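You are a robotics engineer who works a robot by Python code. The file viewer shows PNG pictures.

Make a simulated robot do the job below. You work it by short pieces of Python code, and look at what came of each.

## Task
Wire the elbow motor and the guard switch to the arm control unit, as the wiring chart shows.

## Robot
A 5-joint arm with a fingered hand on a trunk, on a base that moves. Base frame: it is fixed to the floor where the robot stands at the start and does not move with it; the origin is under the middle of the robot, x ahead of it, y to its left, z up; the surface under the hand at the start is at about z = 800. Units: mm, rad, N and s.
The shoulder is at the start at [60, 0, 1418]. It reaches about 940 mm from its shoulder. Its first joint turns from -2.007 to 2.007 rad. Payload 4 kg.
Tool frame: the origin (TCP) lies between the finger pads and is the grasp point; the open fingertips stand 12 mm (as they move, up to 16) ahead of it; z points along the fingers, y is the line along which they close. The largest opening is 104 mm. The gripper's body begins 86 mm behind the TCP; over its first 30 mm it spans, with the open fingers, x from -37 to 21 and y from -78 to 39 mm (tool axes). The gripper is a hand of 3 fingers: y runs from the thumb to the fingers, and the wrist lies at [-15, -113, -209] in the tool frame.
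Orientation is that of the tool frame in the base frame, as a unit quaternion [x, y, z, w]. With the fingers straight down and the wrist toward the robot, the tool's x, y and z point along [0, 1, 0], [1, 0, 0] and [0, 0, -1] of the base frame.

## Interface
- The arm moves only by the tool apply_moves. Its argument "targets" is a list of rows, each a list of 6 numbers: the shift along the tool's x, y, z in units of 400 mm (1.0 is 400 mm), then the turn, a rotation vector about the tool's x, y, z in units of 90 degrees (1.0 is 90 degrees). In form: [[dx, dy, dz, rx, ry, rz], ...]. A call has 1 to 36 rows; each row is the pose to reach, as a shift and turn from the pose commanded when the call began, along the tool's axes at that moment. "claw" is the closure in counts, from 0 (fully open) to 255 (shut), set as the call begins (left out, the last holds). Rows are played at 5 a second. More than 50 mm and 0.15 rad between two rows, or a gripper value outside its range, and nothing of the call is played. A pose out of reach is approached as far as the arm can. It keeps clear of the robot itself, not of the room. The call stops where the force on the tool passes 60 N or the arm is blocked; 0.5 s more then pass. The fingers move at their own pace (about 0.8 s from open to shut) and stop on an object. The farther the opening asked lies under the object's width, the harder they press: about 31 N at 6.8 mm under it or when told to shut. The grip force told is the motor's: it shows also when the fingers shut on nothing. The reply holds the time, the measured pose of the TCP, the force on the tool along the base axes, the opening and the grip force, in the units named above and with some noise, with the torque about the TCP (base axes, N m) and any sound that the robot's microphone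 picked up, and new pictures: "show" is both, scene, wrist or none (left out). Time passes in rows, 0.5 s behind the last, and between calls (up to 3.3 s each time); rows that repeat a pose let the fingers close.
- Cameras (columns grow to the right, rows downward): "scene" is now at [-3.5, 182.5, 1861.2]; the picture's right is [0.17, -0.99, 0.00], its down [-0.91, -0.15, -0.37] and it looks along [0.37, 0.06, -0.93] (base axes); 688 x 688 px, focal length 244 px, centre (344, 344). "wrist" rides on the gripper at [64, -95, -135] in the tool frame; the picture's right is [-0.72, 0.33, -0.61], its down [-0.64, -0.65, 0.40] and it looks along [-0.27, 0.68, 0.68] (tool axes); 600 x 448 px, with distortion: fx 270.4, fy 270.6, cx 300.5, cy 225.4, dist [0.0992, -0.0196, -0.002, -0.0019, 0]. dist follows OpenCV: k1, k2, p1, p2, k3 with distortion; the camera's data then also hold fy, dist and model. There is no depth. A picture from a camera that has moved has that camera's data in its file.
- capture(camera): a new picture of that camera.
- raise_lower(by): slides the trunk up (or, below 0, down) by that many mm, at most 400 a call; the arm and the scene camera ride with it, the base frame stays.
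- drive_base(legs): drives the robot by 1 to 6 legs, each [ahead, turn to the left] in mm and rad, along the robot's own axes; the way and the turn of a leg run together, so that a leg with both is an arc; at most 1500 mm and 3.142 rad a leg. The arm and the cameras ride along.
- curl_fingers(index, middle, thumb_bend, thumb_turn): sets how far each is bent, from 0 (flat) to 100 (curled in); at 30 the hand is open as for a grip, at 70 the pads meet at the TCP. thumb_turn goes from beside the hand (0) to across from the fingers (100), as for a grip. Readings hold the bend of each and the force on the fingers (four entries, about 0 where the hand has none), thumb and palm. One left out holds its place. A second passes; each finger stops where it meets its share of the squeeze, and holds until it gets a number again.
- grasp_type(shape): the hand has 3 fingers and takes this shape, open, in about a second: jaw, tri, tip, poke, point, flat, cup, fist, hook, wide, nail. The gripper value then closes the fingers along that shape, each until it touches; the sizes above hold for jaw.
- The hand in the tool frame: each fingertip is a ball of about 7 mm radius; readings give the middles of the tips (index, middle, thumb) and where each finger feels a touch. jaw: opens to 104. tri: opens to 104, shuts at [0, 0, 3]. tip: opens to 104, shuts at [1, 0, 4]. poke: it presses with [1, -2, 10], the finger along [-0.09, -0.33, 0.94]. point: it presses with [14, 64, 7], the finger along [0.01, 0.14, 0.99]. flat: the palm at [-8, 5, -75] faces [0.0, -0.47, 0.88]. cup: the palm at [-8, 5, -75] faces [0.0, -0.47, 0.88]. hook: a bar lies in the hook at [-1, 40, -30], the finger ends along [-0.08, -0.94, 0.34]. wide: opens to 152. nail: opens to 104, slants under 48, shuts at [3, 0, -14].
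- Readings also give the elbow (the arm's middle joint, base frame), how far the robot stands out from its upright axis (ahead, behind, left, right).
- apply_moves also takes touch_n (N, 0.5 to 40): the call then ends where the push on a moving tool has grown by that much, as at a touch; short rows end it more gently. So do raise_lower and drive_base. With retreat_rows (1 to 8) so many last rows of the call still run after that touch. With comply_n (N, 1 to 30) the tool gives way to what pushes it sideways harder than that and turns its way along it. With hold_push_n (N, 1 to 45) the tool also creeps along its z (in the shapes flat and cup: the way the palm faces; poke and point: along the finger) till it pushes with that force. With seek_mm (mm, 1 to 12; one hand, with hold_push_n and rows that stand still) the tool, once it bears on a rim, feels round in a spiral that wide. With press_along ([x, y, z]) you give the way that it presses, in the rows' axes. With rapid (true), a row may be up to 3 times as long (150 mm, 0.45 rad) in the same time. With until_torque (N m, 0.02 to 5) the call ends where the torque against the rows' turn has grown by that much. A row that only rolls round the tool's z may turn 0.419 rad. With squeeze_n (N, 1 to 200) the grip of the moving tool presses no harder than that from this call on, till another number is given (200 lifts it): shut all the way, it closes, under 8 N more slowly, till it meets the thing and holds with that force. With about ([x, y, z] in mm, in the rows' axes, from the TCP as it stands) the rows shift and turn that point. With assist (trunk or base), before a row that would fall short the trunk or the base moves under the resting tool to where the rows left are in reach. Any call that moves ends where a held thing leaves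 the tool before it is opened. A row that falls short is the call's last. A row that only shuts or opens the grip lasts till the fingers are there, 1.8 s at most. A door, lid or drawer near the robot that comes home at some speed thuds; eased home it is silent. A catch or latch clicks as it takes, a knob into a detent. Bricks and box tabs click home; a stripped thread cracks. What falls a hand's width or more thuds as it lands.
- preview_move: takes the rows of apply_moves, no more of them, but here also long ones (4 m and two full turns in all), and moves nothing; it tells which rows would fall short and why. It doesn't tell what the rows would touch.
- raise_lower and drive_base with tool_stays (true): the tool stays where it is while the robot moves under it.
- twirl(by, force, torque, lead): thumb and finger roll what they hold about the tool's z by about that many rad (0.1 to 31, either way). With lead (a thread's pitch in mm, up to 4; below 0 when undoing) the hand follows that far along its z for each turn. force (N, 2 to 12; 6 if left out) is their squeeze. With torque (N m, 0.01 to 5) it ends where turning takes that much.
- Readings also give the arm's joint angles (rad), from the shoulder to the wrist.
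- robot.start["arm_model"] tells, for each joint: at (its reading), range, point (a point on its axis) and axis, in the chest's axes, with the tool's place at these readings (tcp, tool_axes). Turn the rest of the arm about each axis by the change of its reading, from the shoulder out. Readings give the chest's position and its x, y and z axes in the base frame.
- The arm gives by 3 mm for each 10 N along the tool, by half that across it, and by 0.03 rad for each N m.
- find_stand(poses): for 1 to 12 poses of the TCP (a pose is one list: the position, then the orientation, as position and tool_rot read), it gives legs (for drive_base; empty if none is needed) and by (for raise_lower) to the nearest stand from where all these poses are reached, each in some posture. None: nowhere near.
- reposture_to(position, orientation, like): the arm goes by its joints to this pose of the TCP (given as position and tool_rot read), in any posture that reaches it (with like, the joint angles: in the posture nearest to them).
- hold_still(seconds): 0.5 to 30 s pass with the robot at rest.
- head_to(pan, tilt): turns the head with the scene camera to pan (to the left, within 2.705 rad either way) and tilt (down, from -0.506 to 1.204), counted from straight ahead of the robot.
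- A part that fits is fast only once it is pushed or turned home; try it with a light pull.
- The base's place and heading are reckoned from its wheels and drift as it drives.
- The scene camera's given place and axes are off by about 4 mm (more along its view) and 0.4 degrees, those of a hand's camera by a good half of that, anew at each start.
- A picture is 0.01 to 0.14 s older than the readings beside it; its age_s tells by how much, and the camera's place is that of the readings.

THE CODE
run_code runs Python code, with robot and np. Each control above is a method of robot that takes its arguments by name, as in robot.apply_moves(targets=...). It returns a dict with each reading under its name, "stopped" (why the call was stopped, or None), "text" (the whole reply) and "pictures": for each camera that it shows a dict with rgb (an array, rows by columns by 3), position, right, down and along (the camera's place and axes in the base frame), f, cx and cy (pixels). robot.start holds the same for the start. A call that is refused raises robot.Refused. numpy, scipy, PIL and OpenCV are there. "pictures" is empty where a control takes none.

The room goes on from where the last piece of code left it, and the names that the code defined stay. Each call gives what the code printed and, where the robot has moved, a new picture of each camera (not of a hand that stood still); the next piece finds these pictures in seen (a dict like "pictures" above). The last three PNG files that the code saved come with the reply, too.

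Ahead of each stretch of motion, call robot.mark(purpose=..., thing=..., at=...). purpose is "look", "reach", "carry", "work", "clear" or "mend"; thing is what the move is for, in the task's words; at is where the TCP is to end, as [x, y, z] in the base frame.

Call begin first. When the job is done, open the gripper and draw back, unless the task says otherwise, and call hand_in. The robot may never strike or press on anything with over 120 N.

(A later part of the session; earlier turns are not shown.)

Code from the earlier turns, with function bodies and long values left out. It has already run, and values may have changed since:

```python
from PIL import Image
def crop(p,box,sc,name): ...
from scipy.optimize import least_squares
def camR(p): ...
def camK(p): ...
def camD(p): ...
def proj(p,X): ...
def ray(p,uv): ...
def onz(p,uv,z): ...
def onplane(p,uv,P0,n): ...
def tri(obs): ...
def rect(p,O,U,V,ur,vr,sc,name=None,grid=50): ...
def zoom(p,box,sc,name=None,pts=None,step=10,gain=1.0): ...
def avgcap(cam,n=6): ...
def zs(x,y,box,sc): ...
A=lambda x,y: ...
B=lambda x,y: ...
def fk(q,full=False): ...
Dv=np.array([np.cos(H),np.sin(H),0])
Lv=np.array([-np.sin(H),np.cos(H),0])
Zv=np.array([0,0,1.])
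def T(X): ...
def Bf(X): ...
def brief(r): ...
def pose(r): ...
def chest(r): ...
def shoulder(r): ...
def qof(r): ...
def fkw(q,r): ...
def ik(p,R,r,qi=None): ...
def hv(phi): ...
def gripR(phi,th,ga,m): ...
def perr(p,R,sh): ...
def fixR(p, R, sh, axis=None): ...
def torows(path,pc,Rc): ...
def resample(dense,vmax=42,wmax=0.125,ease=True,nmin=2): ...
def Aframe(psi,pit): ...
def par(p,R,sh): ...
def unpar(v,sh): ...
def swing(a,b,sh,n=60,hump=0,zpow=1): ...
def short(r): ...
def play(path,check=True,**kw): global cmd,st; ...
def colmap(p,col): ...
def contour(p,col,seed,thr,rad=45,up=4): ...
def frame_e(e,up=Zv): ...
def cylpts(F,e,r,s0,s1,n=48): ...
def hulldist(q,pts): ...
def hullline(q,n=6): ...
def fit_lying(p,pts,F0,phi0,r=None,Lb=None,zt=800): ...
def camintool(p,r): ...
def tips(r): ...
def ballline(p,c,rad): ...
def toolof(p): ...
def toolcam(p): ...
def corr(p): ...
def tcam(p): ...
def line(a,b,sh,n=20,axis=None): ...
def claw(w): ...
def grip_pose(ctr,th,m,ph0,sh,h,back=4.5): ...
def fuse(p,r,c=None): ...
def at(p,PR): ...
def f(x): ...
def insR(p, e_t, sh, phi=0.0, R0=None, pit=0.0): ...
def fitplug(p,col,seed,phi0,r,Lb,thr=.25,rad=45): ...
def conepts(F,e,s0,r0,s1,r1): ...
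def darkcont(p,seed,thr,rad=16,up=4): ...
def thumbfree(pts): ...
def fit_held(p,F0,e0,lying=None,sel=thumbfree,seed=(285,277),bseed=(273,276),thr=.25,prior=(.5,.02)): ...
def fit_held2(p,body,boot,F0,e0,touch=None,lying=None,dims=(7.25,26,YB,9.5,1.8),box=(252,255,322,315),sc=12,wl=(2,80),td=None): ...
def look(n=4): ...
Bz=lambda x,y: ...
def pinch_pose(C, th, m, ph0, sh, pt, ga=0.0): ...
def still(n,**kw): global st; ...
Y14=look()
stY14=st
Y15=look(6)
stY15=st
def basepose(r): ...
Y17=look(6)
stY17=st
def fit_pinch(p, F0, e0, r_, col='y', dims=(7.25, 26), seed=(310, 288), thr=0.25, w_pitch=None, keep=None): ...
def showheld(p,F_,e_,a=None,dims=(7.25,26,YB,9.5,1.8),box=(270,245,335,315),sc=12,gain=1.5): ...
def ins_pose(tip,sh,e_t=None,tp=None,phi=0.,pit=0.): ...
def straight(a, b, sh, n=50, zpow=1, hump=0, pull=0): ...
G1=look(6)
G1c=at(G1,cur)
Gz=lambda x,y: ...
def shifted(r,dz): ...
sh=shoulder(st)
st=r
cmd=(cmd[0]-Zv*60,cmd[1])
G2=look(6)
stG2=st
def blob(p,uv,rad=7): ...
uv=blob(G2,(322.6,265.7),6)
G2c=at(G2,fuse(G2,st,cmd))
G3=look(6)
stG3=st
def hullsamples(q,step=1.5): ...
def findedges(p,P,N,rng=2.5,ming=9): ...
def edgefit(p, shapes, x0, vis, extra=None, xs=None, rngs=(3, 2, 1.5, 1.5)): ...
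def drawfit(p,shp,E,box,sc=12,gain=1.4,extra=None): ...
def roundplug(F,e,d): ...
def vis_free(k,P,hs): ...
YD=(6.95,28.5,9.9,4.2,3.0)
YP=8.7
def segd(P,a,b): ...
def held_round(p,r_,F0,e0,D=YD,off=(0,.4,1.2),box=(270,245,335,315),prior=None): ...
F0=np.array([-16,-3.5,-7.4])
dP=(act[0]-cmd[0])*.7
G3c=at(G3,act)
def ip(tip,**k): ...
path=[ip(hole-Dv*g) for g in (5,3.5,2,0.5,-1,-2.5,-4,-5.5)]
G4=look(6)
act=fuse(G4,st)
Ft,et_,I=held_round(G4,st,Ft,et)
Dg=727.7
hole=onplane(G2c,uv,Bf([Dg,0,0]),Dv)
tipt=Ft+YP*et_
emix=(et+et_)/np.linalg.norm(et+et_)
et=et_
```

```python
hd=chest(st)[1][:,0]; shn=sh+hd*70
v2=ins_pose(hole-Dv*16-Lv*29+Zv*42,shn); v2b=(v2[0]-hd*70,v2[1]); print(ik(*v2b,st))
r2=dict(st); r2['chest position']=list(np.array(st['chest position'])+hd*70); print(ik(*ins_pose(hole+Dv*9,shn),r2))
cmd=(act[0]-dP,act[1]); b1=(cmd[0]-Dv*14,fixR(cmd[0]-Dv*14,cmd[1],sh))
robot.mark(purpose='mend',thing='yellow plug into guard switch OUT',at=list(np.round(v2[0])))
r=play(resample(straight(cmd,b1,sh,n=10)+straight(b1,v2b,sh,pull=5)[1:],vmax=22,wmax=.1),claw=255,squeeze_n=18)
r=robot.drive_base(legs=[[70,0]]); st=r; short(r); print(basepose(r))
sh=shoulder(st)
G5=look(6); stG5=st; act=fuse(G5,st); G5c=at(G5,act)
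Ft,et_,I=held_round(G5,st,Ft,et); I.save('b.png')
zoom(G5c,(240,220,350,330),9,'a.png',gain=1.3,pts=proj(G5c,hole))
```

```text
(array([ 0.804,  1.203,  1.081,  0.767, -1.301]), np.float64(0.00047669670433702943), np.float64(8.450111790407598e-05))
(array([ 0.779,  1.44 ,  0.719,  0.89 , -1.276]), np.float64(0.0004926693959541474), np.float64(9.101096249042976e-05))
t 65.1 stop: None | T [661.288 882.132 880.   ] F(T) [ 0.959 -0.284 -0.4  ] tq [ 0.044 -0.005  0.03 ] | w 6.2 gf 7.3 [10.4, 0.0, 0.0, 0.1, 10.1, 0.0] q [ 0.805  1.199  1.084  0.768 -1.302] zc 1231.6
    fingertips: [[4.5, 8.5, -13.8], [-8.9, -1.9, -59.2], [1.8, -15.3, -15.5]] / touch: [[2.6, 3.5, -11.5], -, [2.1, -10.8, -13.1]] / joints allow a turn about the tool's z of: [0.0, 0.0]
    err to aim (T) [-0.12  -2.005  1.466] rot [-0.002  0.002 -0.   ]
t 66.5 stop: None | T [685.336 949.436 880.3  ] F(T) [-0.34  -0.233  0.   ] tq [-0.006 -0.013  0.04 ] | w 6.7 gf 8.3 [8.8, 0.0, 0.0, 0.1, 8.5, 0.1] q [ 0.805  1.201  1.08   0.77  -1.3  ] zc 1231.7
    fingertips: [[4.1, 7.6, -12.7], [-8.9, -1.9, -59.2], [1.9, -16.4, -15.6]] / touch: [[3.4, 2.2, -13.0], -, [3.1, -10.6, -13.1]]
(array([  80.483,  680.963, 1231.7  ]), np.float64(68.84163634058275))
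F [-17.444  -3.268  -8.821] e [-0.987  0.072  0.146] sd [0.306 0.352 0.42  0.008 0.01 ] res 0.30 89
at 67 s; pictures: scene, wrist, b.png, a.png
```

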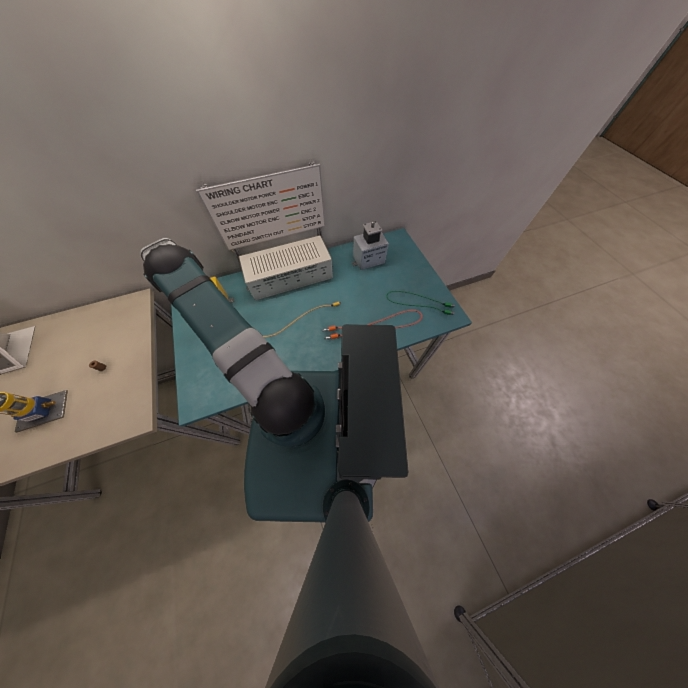

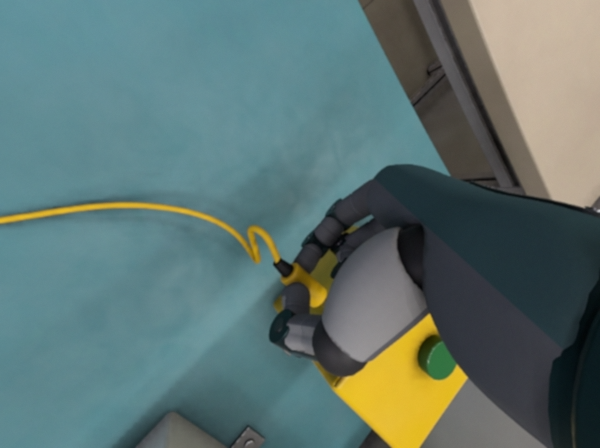

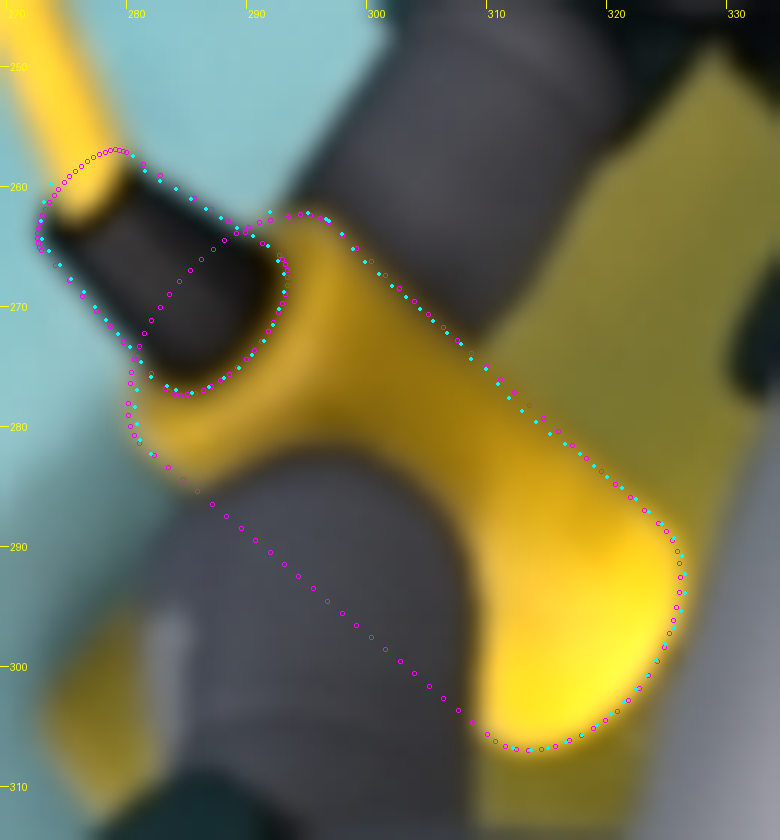

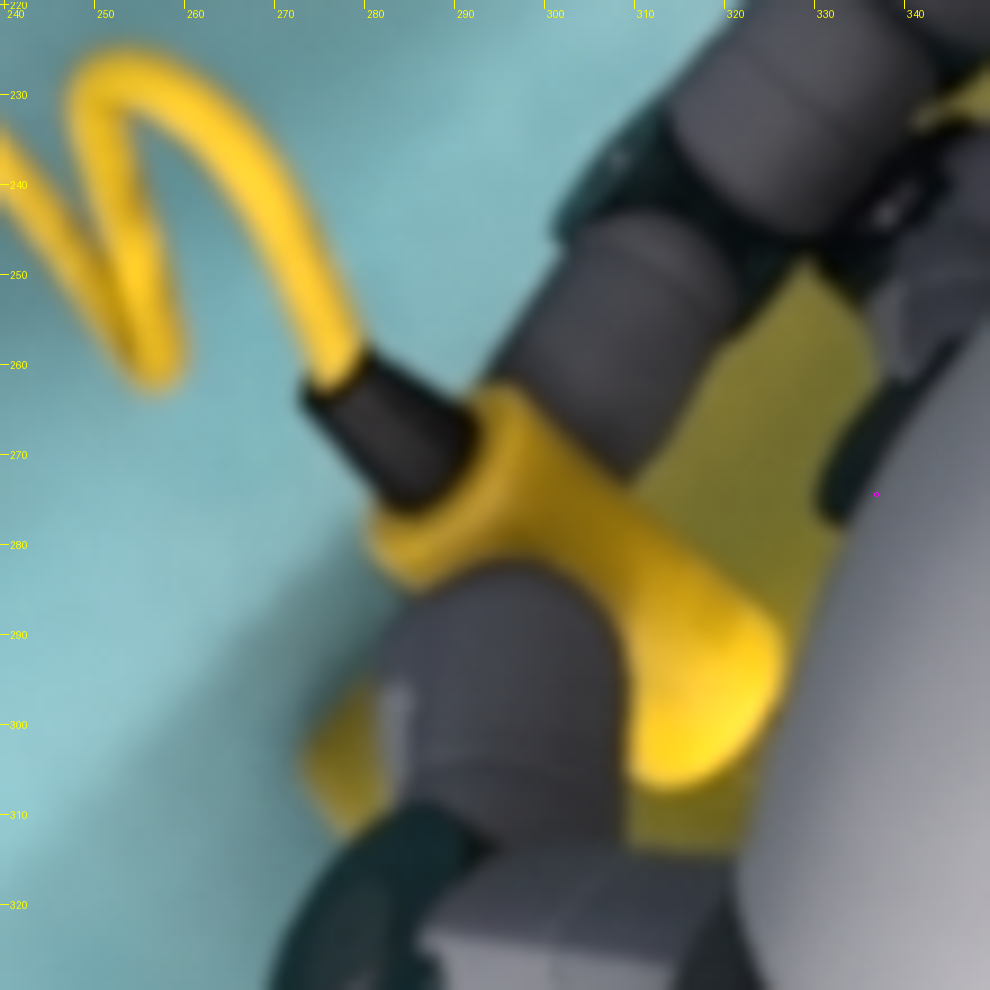

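```python
print(T(onz(G5c,(272.8,304),800)))
def viewpose(hole,sh,want,gap=10,**k):
    def f(x): return proj(at(G1,ins_pose(hole-Dv*gap+Lv*x[0]+Zv*x[1],sh,**k)),hole)[0]-want
    x=least_squares(f,[-20,30]).x; print('view at',gap,x); return ins_pose(hole-Dv*gap+Lv*x[0]+Zv*x[1],sh,**k)
cmd=act
v3=viewpose(hole,sh,(321.5,274),gap=9)
path=resample(straight(cmd,v3,sh),vmax=8,wmax=.1); path+=[path[-1]]*4
r=play(path,claw=255,squeeze_n=25)
G6=look(6); stG6=st; act=fuse(G6,st); G6c=at(G6,act)
Ft,et_,I=held_round(G6,st,Ft,et); I.save('b.png'); print(proj(G6c,hole))
```

```text
[728.551 926.178 800.   ]
view at 9 [-19.736  47.831]
t 68.2 stop: None | T [695.03  959.229 884.   ] F(T) [ 0.865 -0.318 -0.4  ] tq [0.006 0.013 0.   ] | w 4.9 gf 11.6 [15.3, 0.0, 0.1, 0.0, 14.8, 0.1] q [ 0.796  1.23   1.005  0.817 -1.293] zc 1231.7
    mean force: [-0.04, 0.14, -0.31] / fingertips: [[3.4, 7.9, -13.2], [-8.9, -1.9, -59.2], [4.0, -14.5, -14.0]] / touch: [[1.5, 3.2, -10.6], -, [2.6, -9.9, -14.2]] / joints allow a turn about the tool's z of: [0.0, 0.0]
    err to aim (T) [ 1.19   0.601 -0.367] rot [-0.001  0.     0.001]
F [-17.177  -4.967  -9.248] e [-0.993 -0.055  0.103] sd [0.284 0.328 0.39  0.009 0.011] res 0.32 87
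[[320.407 274.916]]
at 68 s; pictures: scene, wrist, b.png
```

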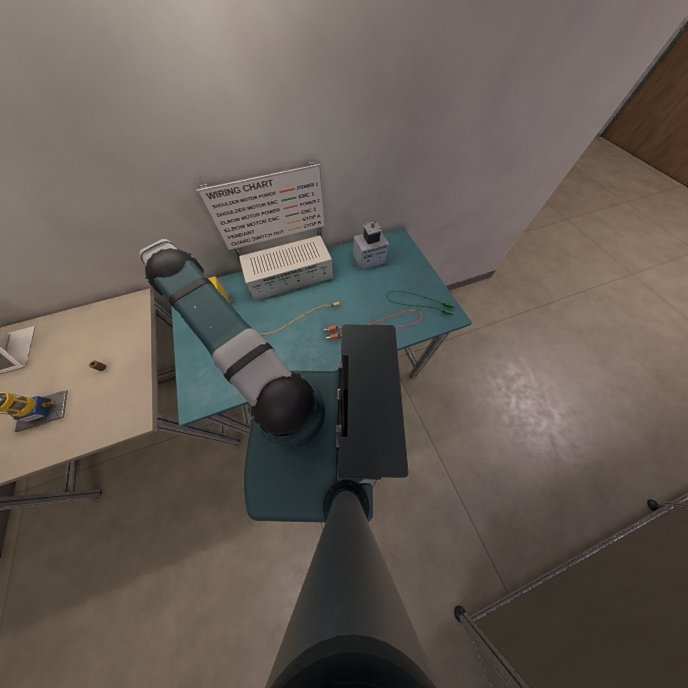

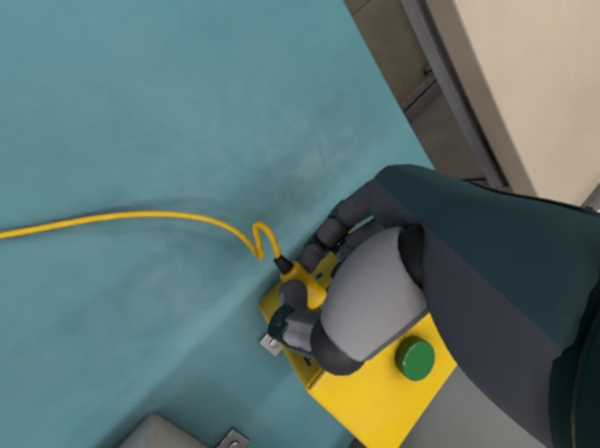

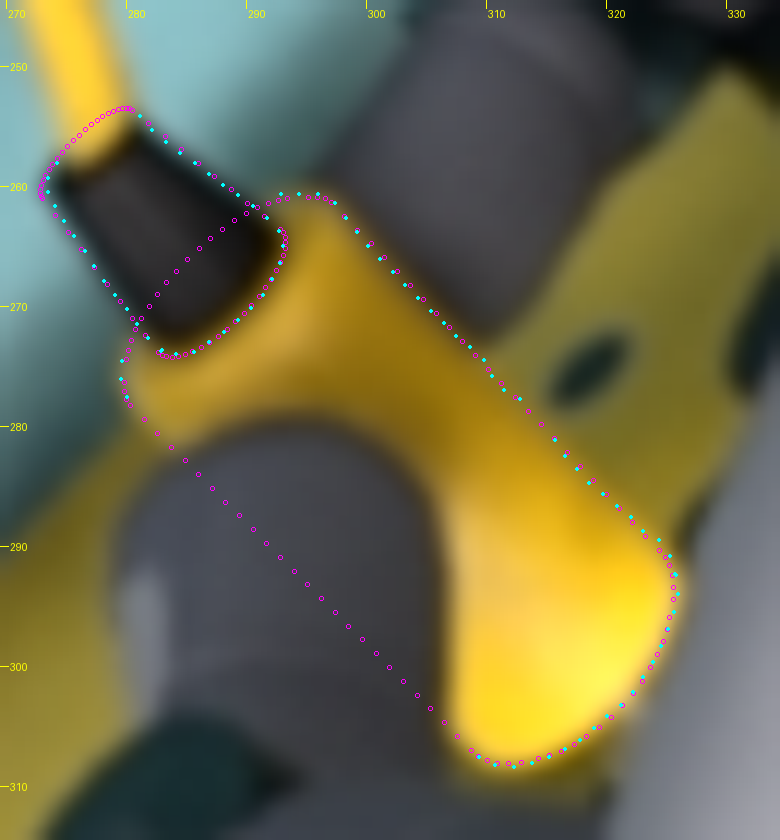

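```python
uv6=blob(G6,(318.6,275.2),5); print(uv6)
G6c=at(G6,fuse(G6,st,cmd))
print(T(onplane(G6c,uv6,Bf([Dg,0,0]),Dv)),T(onz(G6c,uv6,847.5)))
X,rs=tri([(G2c,uv),(G6c,uv6)]); print(T(X),rs)
# joint fit of the switch box (face depth, right side, top) and small pose errors of each view, from its edges
def boxedges(Df,Lr,zt,yaw=0.):
    P=lambda d,l,z:Bf([Df+d+yaw*(l-Lr-50),l,z])
    return {'bot':(P(0,Lr+4,800),P(0,Lr+100,800)),'vert':(P(0,Lr,804),P(0,Lr,zt-4)),'top':(P(0,Lr+4,zt),P(0,Lr+100,zt)),'topr':(P(4,Lr,zt),P(70,Lr,zt))}
ims=[]
for p_,box in [(G1c,(225,225,415,440)),(at(G3,fuse(G3,stG3)),(235,290,505,448)),(G6c,(245,225,465,448))]:
    pts_=np.concatenate([proj(p_,np.linspace(a,b,25)) for a,b in boxedges(727.7,927,919.3).values()]); ims.append(zoom(p_,box,3.5,pts=pts_,gain=1.3,step=20))
I=Image.new('RGB',(1440,1340)); I.paste(ims[0],(0,0)); I.paste(ims[2],(668,0)); I.paste(ims[1],(0,785)); I.save('a.png')
```

```text
[318.617 275.458]
[727.7   980.365 845.62 ] [726.629 980.099 847.5  ]
[723.841 979.92  851.823] [array([-0.1,  0.6]), array([ 0.1, -0.7])]
at 68 s; pictures: a.png
```

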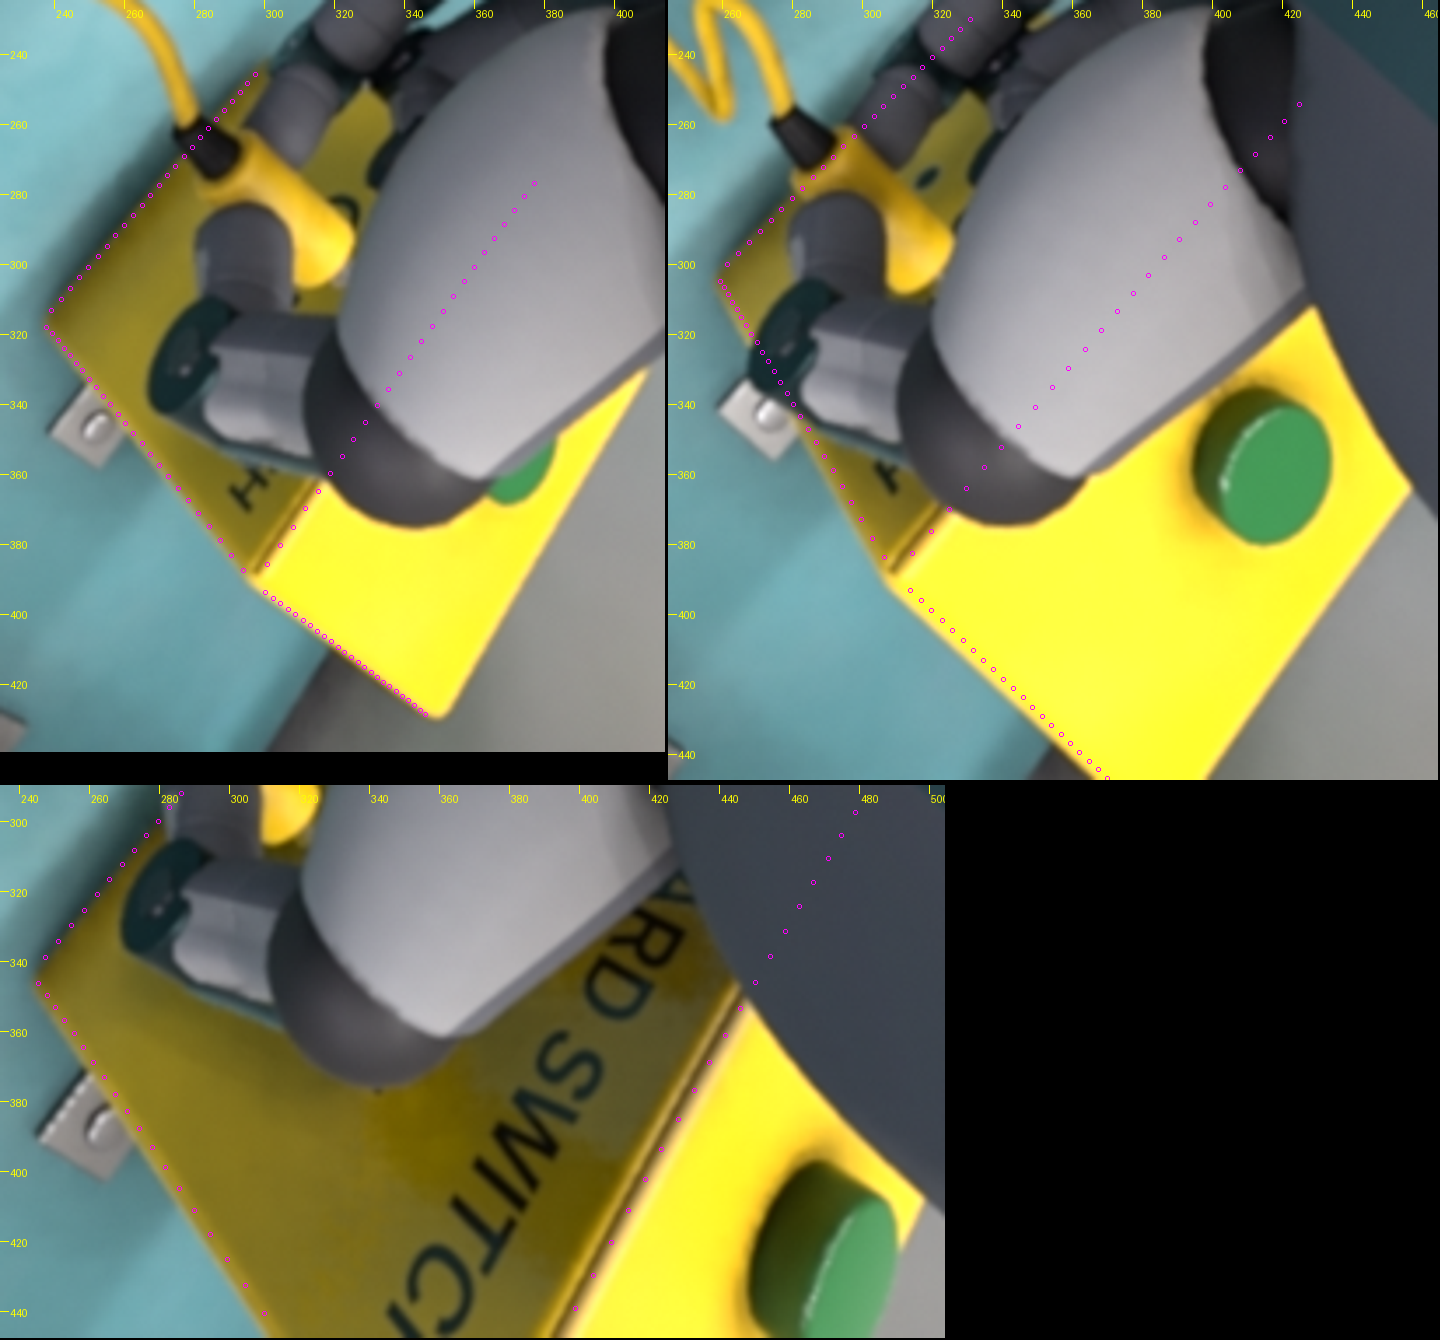

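```python
hole=Bf([726.8,980.2,847.6]); Dg=726.8
et=et_; tipt=Ft+YP*et; eh=et+np.array([0,0,.03]); eh/=np.linalg.norm(eh)
dP=(fuse(G6,st)[0]-cmd[0])*.6; print(T(dP))
goal=ip(hole-Dv*4,e_t=eh)
robot.mark(purpose='work',thing='yellow plug into guard switch OUT',at=list(np.round(ip(hole+Dv*YP)[0])))
r=play(resample(straight(cmd,goal,sh,pull=1),vmax=16,wmax=.1))
G7=look(6); stG7=st; act=fuse(G7,st); G7c=at(G7,act)
Ft,et_,I=held_round(G7,st,Ft,et); I.save('b.png'); print('tip',T(act[0]+act[1]@(Ft+YP*et_)),'axis',T(act[1]@et_),'act-cmd',T(act[0]-cmd[0]))
pts_=np.concatenate([proj(G7c,np.linspace(a,b,25)) for a,b in boxedges(726.8,926.2,918.5).values()]); zoom(G7c,(235,270,480,448),5,'a.png',pts=pts_,gain=1.3)
```

```text
[ 0.226  0.696 -0.112]
t 69.6 stop: None | T [698.543 976.752 835.1  ] F(T) [-0.142 -0.479 -0.6  ] tq [0.021 0.029 0.02 ] | w 5.0 gf 11.4 [14.9, 0.1, 0.0, 0.0, 14.6, 0.1] q [ 0.775  1.393  0.819  0.846 -1.269] zc 1231.7
    fingertips: [[3.4, 7.9, -13.2], [-8.9, -1.9, -59.2], [2.8, -15.2, -14.0]] / touch: [[3.0, 2.9, -11.0], -, [2.0, -9.8, -13.2]] / joints allow a turn about the tool's z of: [0.0, 0.0]
    err to aim (T) [ 0.713  0.718 -0.71 ] rot [ 0.    -0.002  0.005]
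F [-17.701  -3.669  -8.975] e [-0.992 -0.001  0.125] sd [0.279 0.342 0.415 0.008 0.01 ] res 0.23 88
tip [723.615 981.65  846.056] axis [ 0.998  0.052 -0.023] act-cmd [ 0.609  0.835 -0.352]
at 70 s; pictures: scene, wrist, b.png, a.png
```

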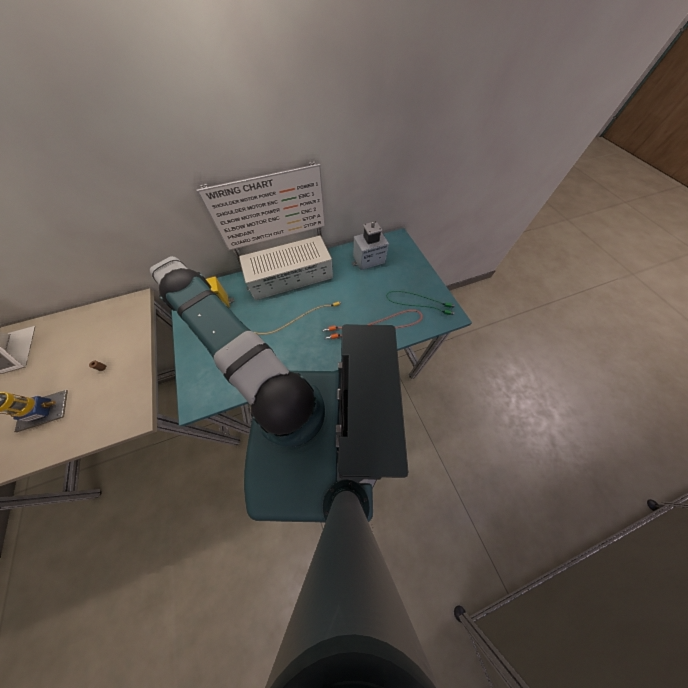

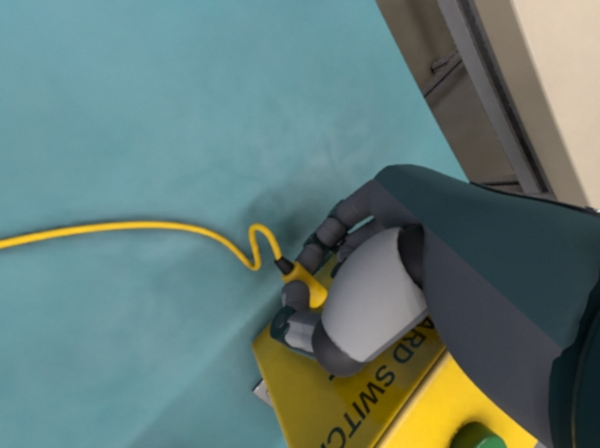

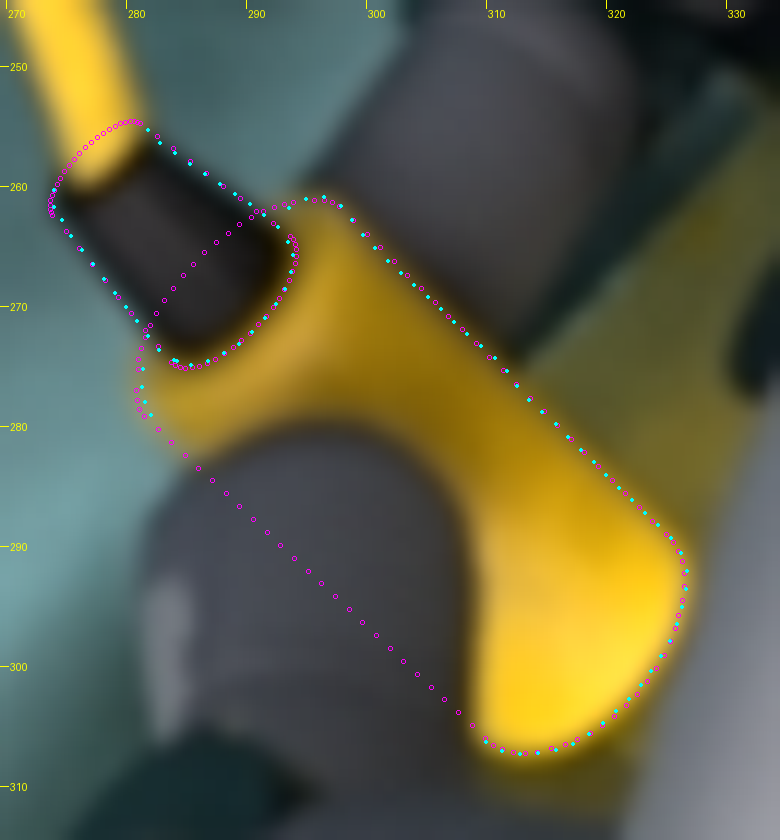

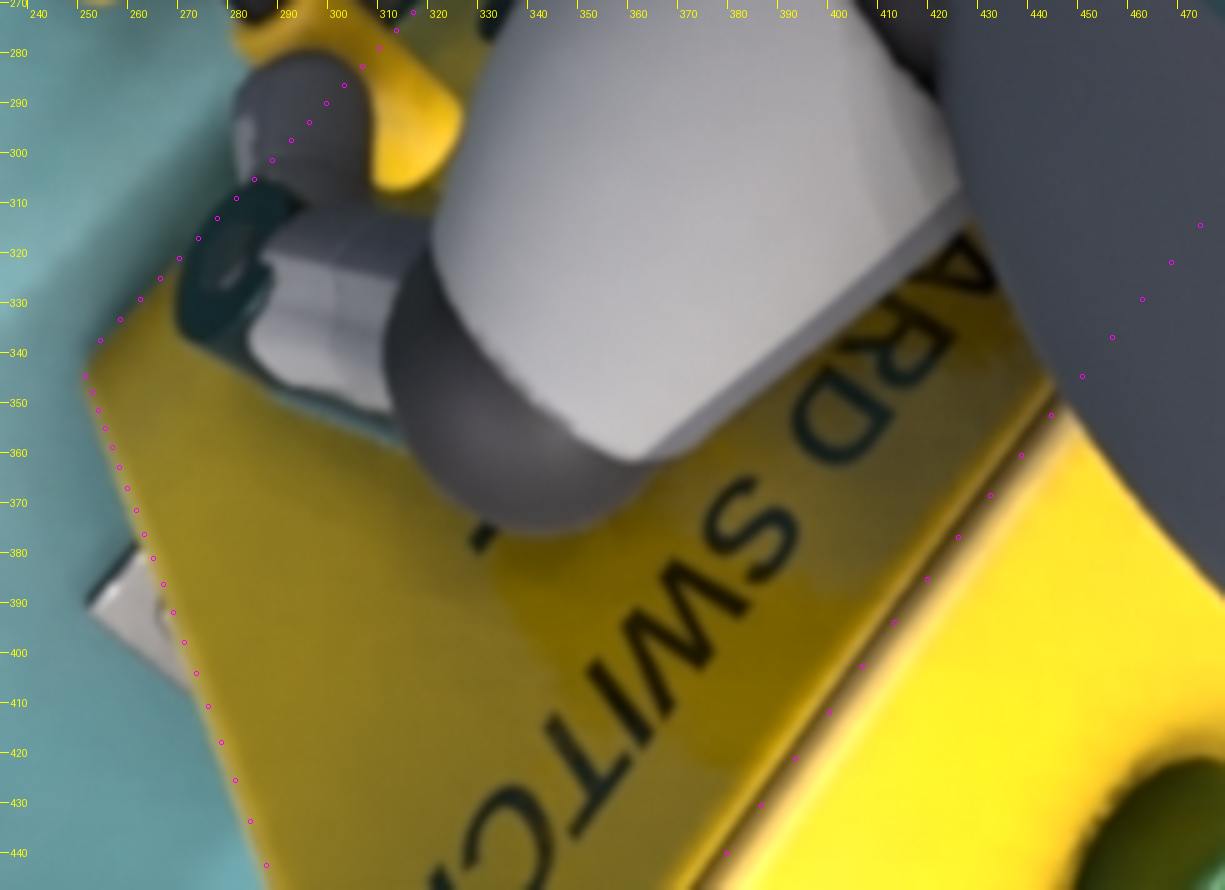

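```python
et=et_; tipt=Ft+YP*et; dP=(act[0]-cmd[0])*.8
eh=.6*et+.4*eh; eh/=np.linalg.norm(eh)
path=[ip(hole-Dv*g,e_t=eh) for g in (3,2.5,1.3,0,-1.3,-2.6,-3.9,-5.2,-6.5)]
r=play(path,touch_n=3)
G8=look(6); stG8=st; act=fuse(G8,st)
Ft,et_,I=held_round(G8,st,Ft,et); I.save('b.png'); print('tip',T(act[0]+act[1]@(Ft+YP*et_)),'axis',T(act[1]@et_))
```

```text
t 71.3 stop: stopped in row 6: the force on the tool changed by as much as was asked; the commanded pose now lies on the row's line, as far along as the tool got | T [700.297 976.338 835.   ] F(T) [-1.837  0.064  0.9  ] tq [0.001 0.054 0.01 ] | w 5.2 gf 15.4 [16.9, 0.0, 0.1, 0.0, 16.4, 0.0] q [ 0.778  1.388  0.831  0.824 -1.244] zc 1231.6
    fingertips: [[3.4, 7.6, -12.2], [-8.9, -1.9, -59.2], [3.1, -14.9, -14.0]] / touch: [[1.6, 2.0, -10.9], -, [3.0, -9.7, -12.8]] / joints allow a turn about the tool's z of: [0.0, 0.0] / stopped in row 6: the force on the tool changed by as much as was asked; the commanded pose now lies on the row's line, as far along as the tool got
    err to aim (T) [-7.337  0.682 -1.926] rot [0.    0.001 0.002]
F [-17.382  -3.708  -8.464] e [-0.991 -0.012  0.134] sd [0.305 0.331 0.407 0.008 0.01 ] res 0.20 87
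tip [725.297 979.554 845.948] axis [ 1.     0.008 -0.01 ]
at 71 s; pictures: scene, wrist, b.png
```

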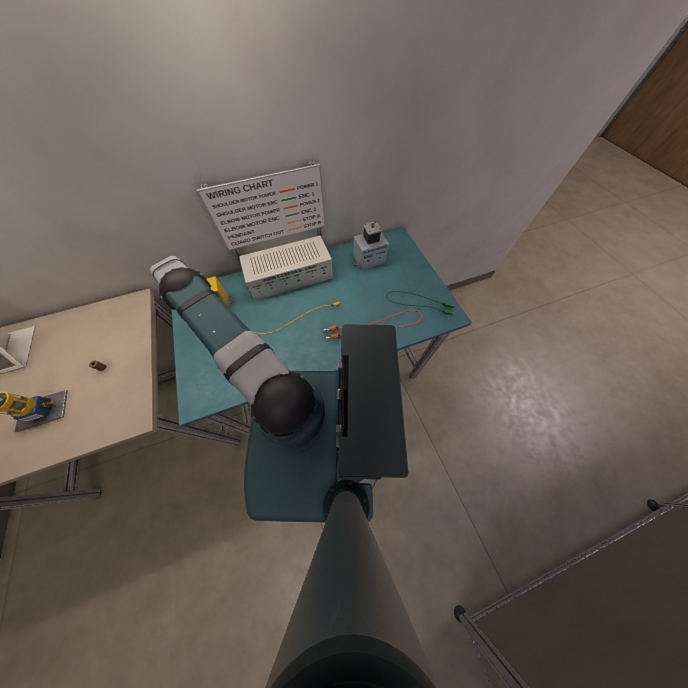

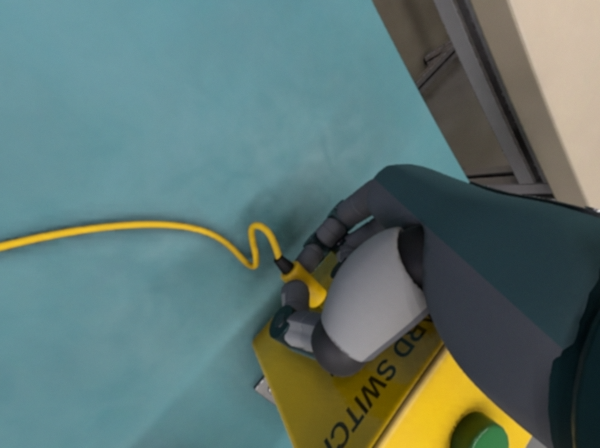

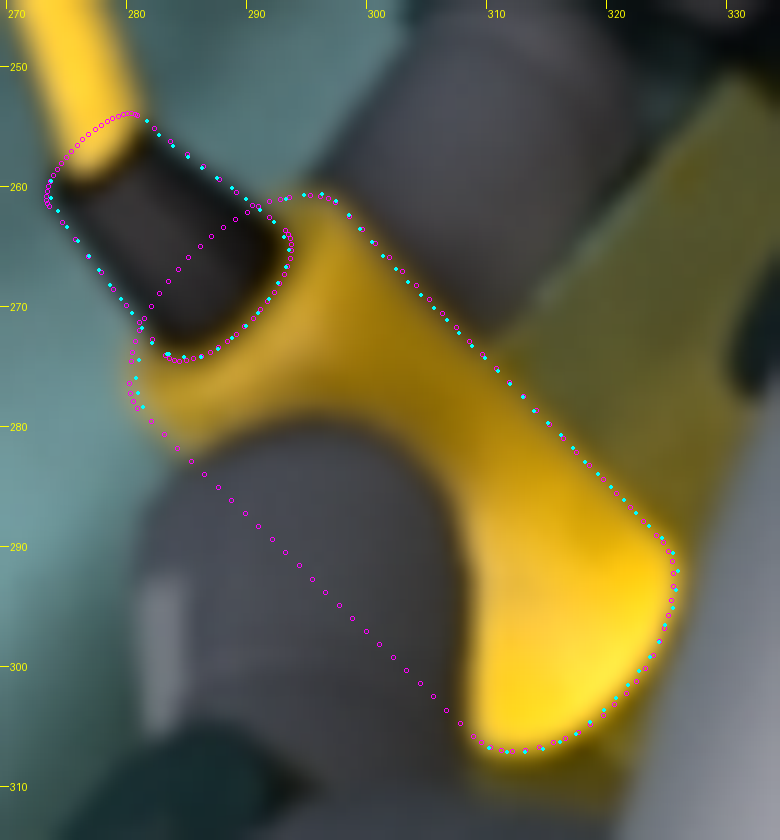

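```python
cmd=act; et=et_
b=lambda dd,dl,dz:(act[0]+Bf([dd,dl,dz]),fixR(act[0]+Bf([dd,dl,dz]),act[1],sh,Dv))
r=play([b(-1.5,0,.3),b(-1.5,.4,2.5),b(-.5,.4,2.5)],check=False)
a0=fuse(look(1),st); print(T(a0[0]+a0[1]@(Ft+YP*et)))
r=still(3,hold_push_n=11,seek_mm=3,press_along=list(a0[1].T@Dv))
G9=look(6); stG9=st; act=fuse(G9,st)
Ft,et_,I=held_round(G9,st,Ft,et); I.save('b.png'); print('tip',T(act[0]+act[1]@(Ft+YP*et_)),'axis',T(act[1]@et_))
```

```text
t 72.4 stop: None | T [700.169 976.397 838.   ] F(T) [ 0.386 -0.177  0.4  ] tq [ 0.003 -0.009  0.04 ] | w 5.4 gf 11.4 [13.3, 0.0, 0.1, 0.0, 12.8, 0.1] q [ 0.777  1.375  0.846  0.822 -1.243] zc 1231.6
    fingertips: [[8.7, 7.3, -12.4], [-8.9, -1.9, -59.2], [0.9, -14.4, -15.3]] / touch: [[6.3, 3.4, -12.2], -, [3.2, -9.5, -13.2]] / joints allow a turn about the tool's z of: [0.0, 0.0]
    err to aim (T) [ 0.282 -0.083  0.1  ] rot [-0.     0.001 -0.001]
[724.727 979.771 849.583]
t 90.0 stop: None | T [708.839 975.46  837.3  ] F(T) [-8.08  -1.511  0.1  ] tq [-0.    -0.085 -0.06 ] | w 4.4 gf 24.9 [27.7, 0.0, 0.0, 0.0, 28.5, 0.0] q [ 0.785  1.386  0.829  0.806 -1.262] zc 1232.2
    mean force: [-5.97, 1.6, 1.15] / fingertips: [[4.3, 8.4, -12.6], [-8.9, -1.9, -59.2], [1.7, -14.7, -14.8]] / touch: [[1.7, 3.2, -11.1], -, [2.0, -10.1, -12.6]] / out of reach, approached as far as the arm can: row 3 (row 3: the arm can't take that pose from this posture; short by 0.0 mm and 0.0 rad) / joints allow a turn about the tool's z of: [0.0, 0.0] / the tool went since the first touch: [3.1, -2.9, -0.7]
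F [-16.819  -3.283 -10.035] e [-0.996  0.012  0.088] sd [0.294 0.328 0.396 0.009 0.011] res 0.22 88
tip [731.491 980.335 849.724] axis [0.997 0.065 0.037]
at 90 s; pictures: scene, wrist, b.png
```

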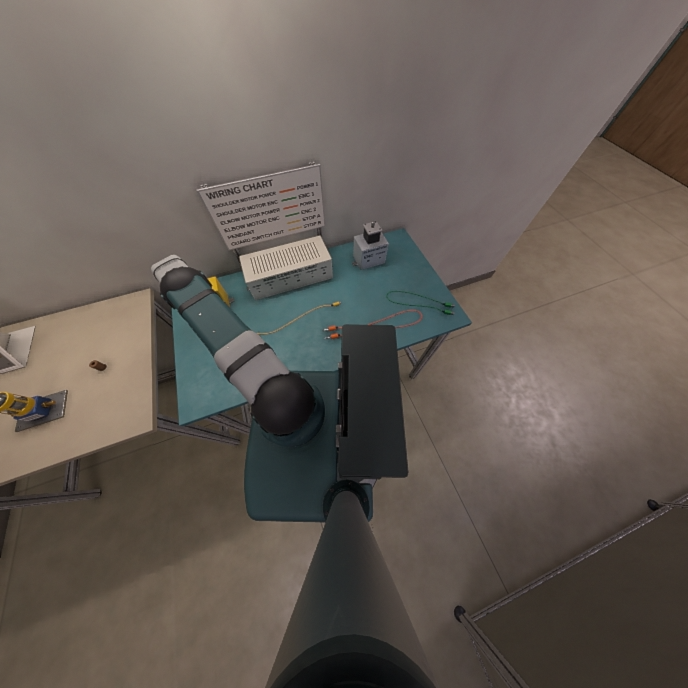

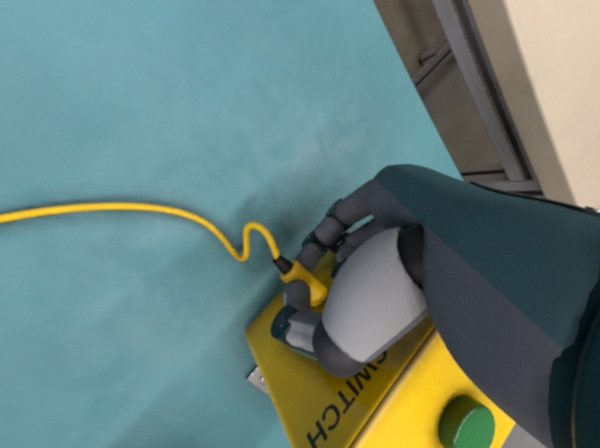

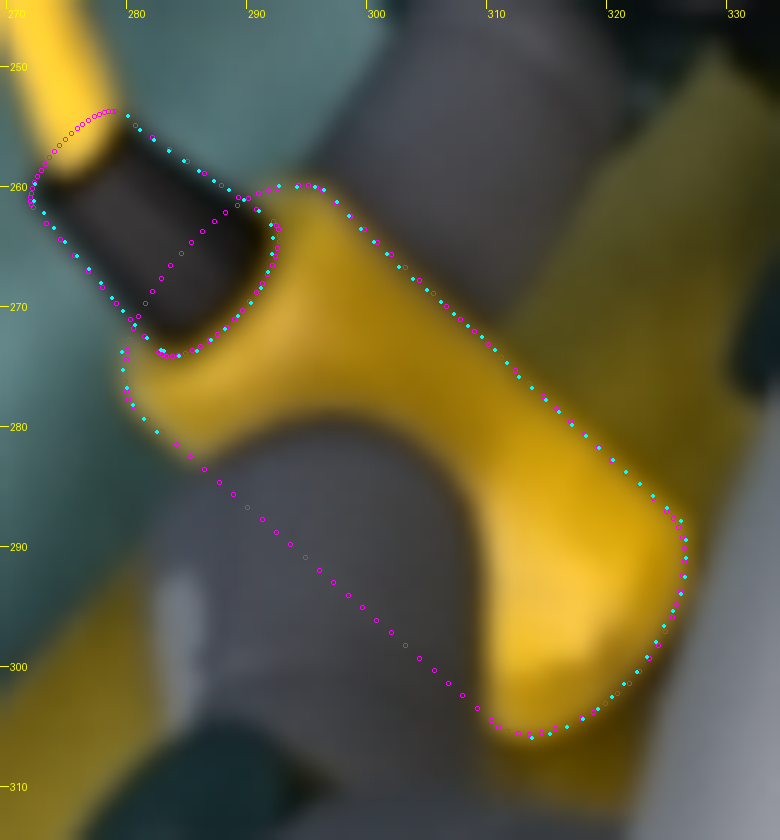

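```python
et=et_; cmd=act
p1=act[0]+Bf([0,1.3,.7]); R1=fixR(p1,act[1],sh,Dv)
r=play([(p1,R1)]*8,check=False,hold_push_n=17,press_along=list(act[1].T@Dv))
G10=look(6); stG10=st; act=fuse(G10,st)
Ft,et_,I=held_round(G10,st,Ft,et); I.save('b.png'); print('tip',T(act[0]+act[1]@(Ft+YP*et_)),'axis',T(act[1]@et_))
```

```text
t 91.8 stop: None | T [712.283 976.528 837.1  ] F(T) [-17.411  -2.527   3.4  ] tq [ 0.057 -0.182  0.1  ] | w 4.5 gf 25.0 [27.1, 3.1, 0.0, 0.1, 29.7, 0.0] q [ 0.785  1.41   0.78   0.834 -1.267] zc 1231.0
    mean force: [-13.12, 2.69, 0.65] / fingertips: [[3.9, 6.8, -12.7], [-8.9, -1.9, -59.2], [3.4, -14.1, -14.5]] / touch: [[2.8, 3.0, -11.0], [-18.0, 23.9, -29.9], [2.2, -9.8, -13.6]] / joints allow a turn about the tool's z of: [0.0, 0.0] / heard: snap
    err to aim (T) [ 4.595  0.129 -1.012] rot [-0.002  0.001  0.006]
F [-15.917  -3.898  -9.941] e [-0.994 -0.012  0.11 ] sd [0.289 0.327 0.413 0.009 0.012] res 0.20 85
tip [734.714 980.66  850.019] axis [0.999 0.039 0.031]
at 92 s; pictures: scene, wrist, b.png
```

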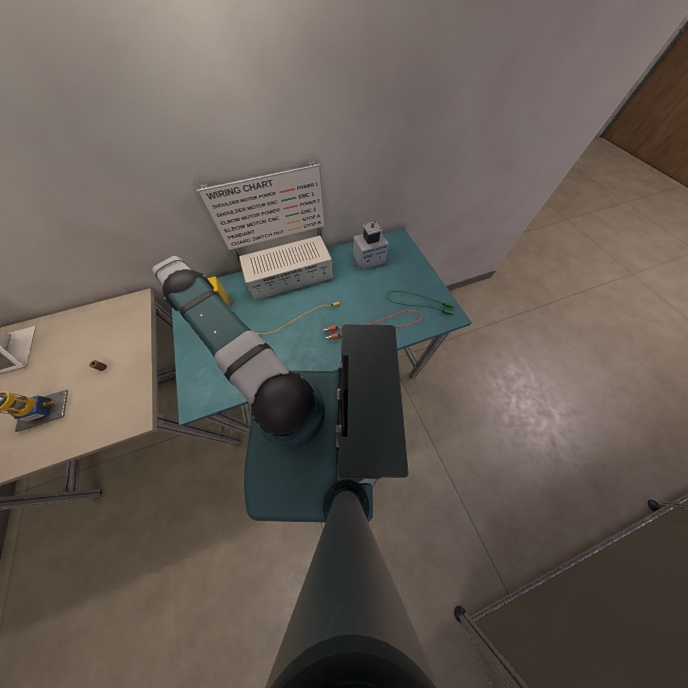

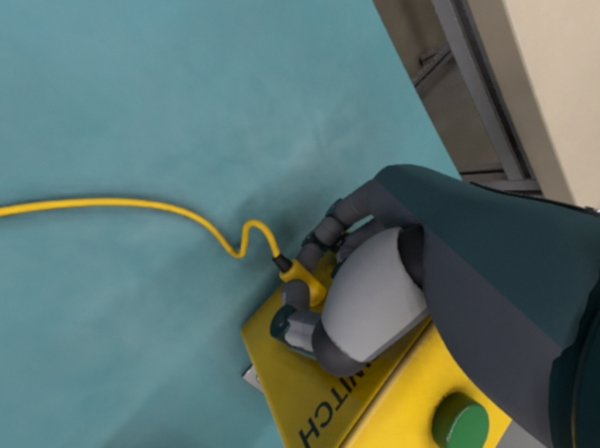

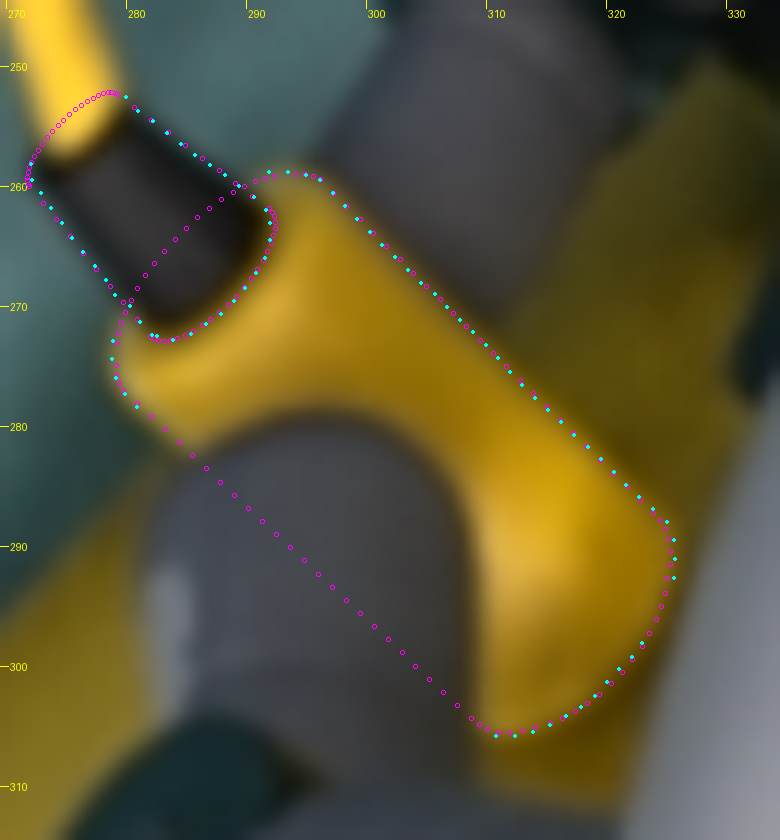

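```python
r=still(6,hold_push_n=4,press_along=list(act[1].T@-Dv))
G11=look(4); act=fuse(G11,st)
Ft,et_,I=held_round(G11,st,Ft,et); print('tip',T(act[0]+act[1]@(Ft+YP*et_)),'axis',T(act[1]@et_))
S3,_=avgcap('scene',6)
rect(S3,[0,0,807],-Lv,Dv,(-800,-250),(380,760),2.2,'a.png',50)
```

```text
t 92.8 stop: None | T [710.393 974.438 838.3  ] F(T) [ 1.133 -0.752  1.3  ] tq [-0.032 -0.001 -0.05 ] | w 4.4 gf 17.4 [22.3, 0.6, 0.1, 0.0, 22.5, 0.0] q [ 0.784  1.389  0.819  0.813 -1.262] zc 1231.2
    mean force: [-3.37, 0.35, 0.36] / fingertips: [[4.3, 8.1, -13.0], [-8.9, -1.9, -59.2], [1.7, -15.3, -14.3]] / touch: [[1.9, 3.1, -10.3], [-18.3, 23.7, -29.7], [2.1, -9.7, -13.6]] / out of reach, approached as far as the arm can: row 2 (row 2: the arm can't take that pose from this posture; short by 0.0 mm and 0.0 rad) / joints allow a turn about the tool's z of: [0.0, 0.0]
F [-17.124  -3.732  -9.636] e [-0.993  0.004  0.115] sd [0.296 0.327 0.416 0.009 0.012] res 0.24 82
tip [734.101 979.913 850.716] axis [0.999 0.044 0.019]
at 93 s; pictures: scene, wrist, a.png
```

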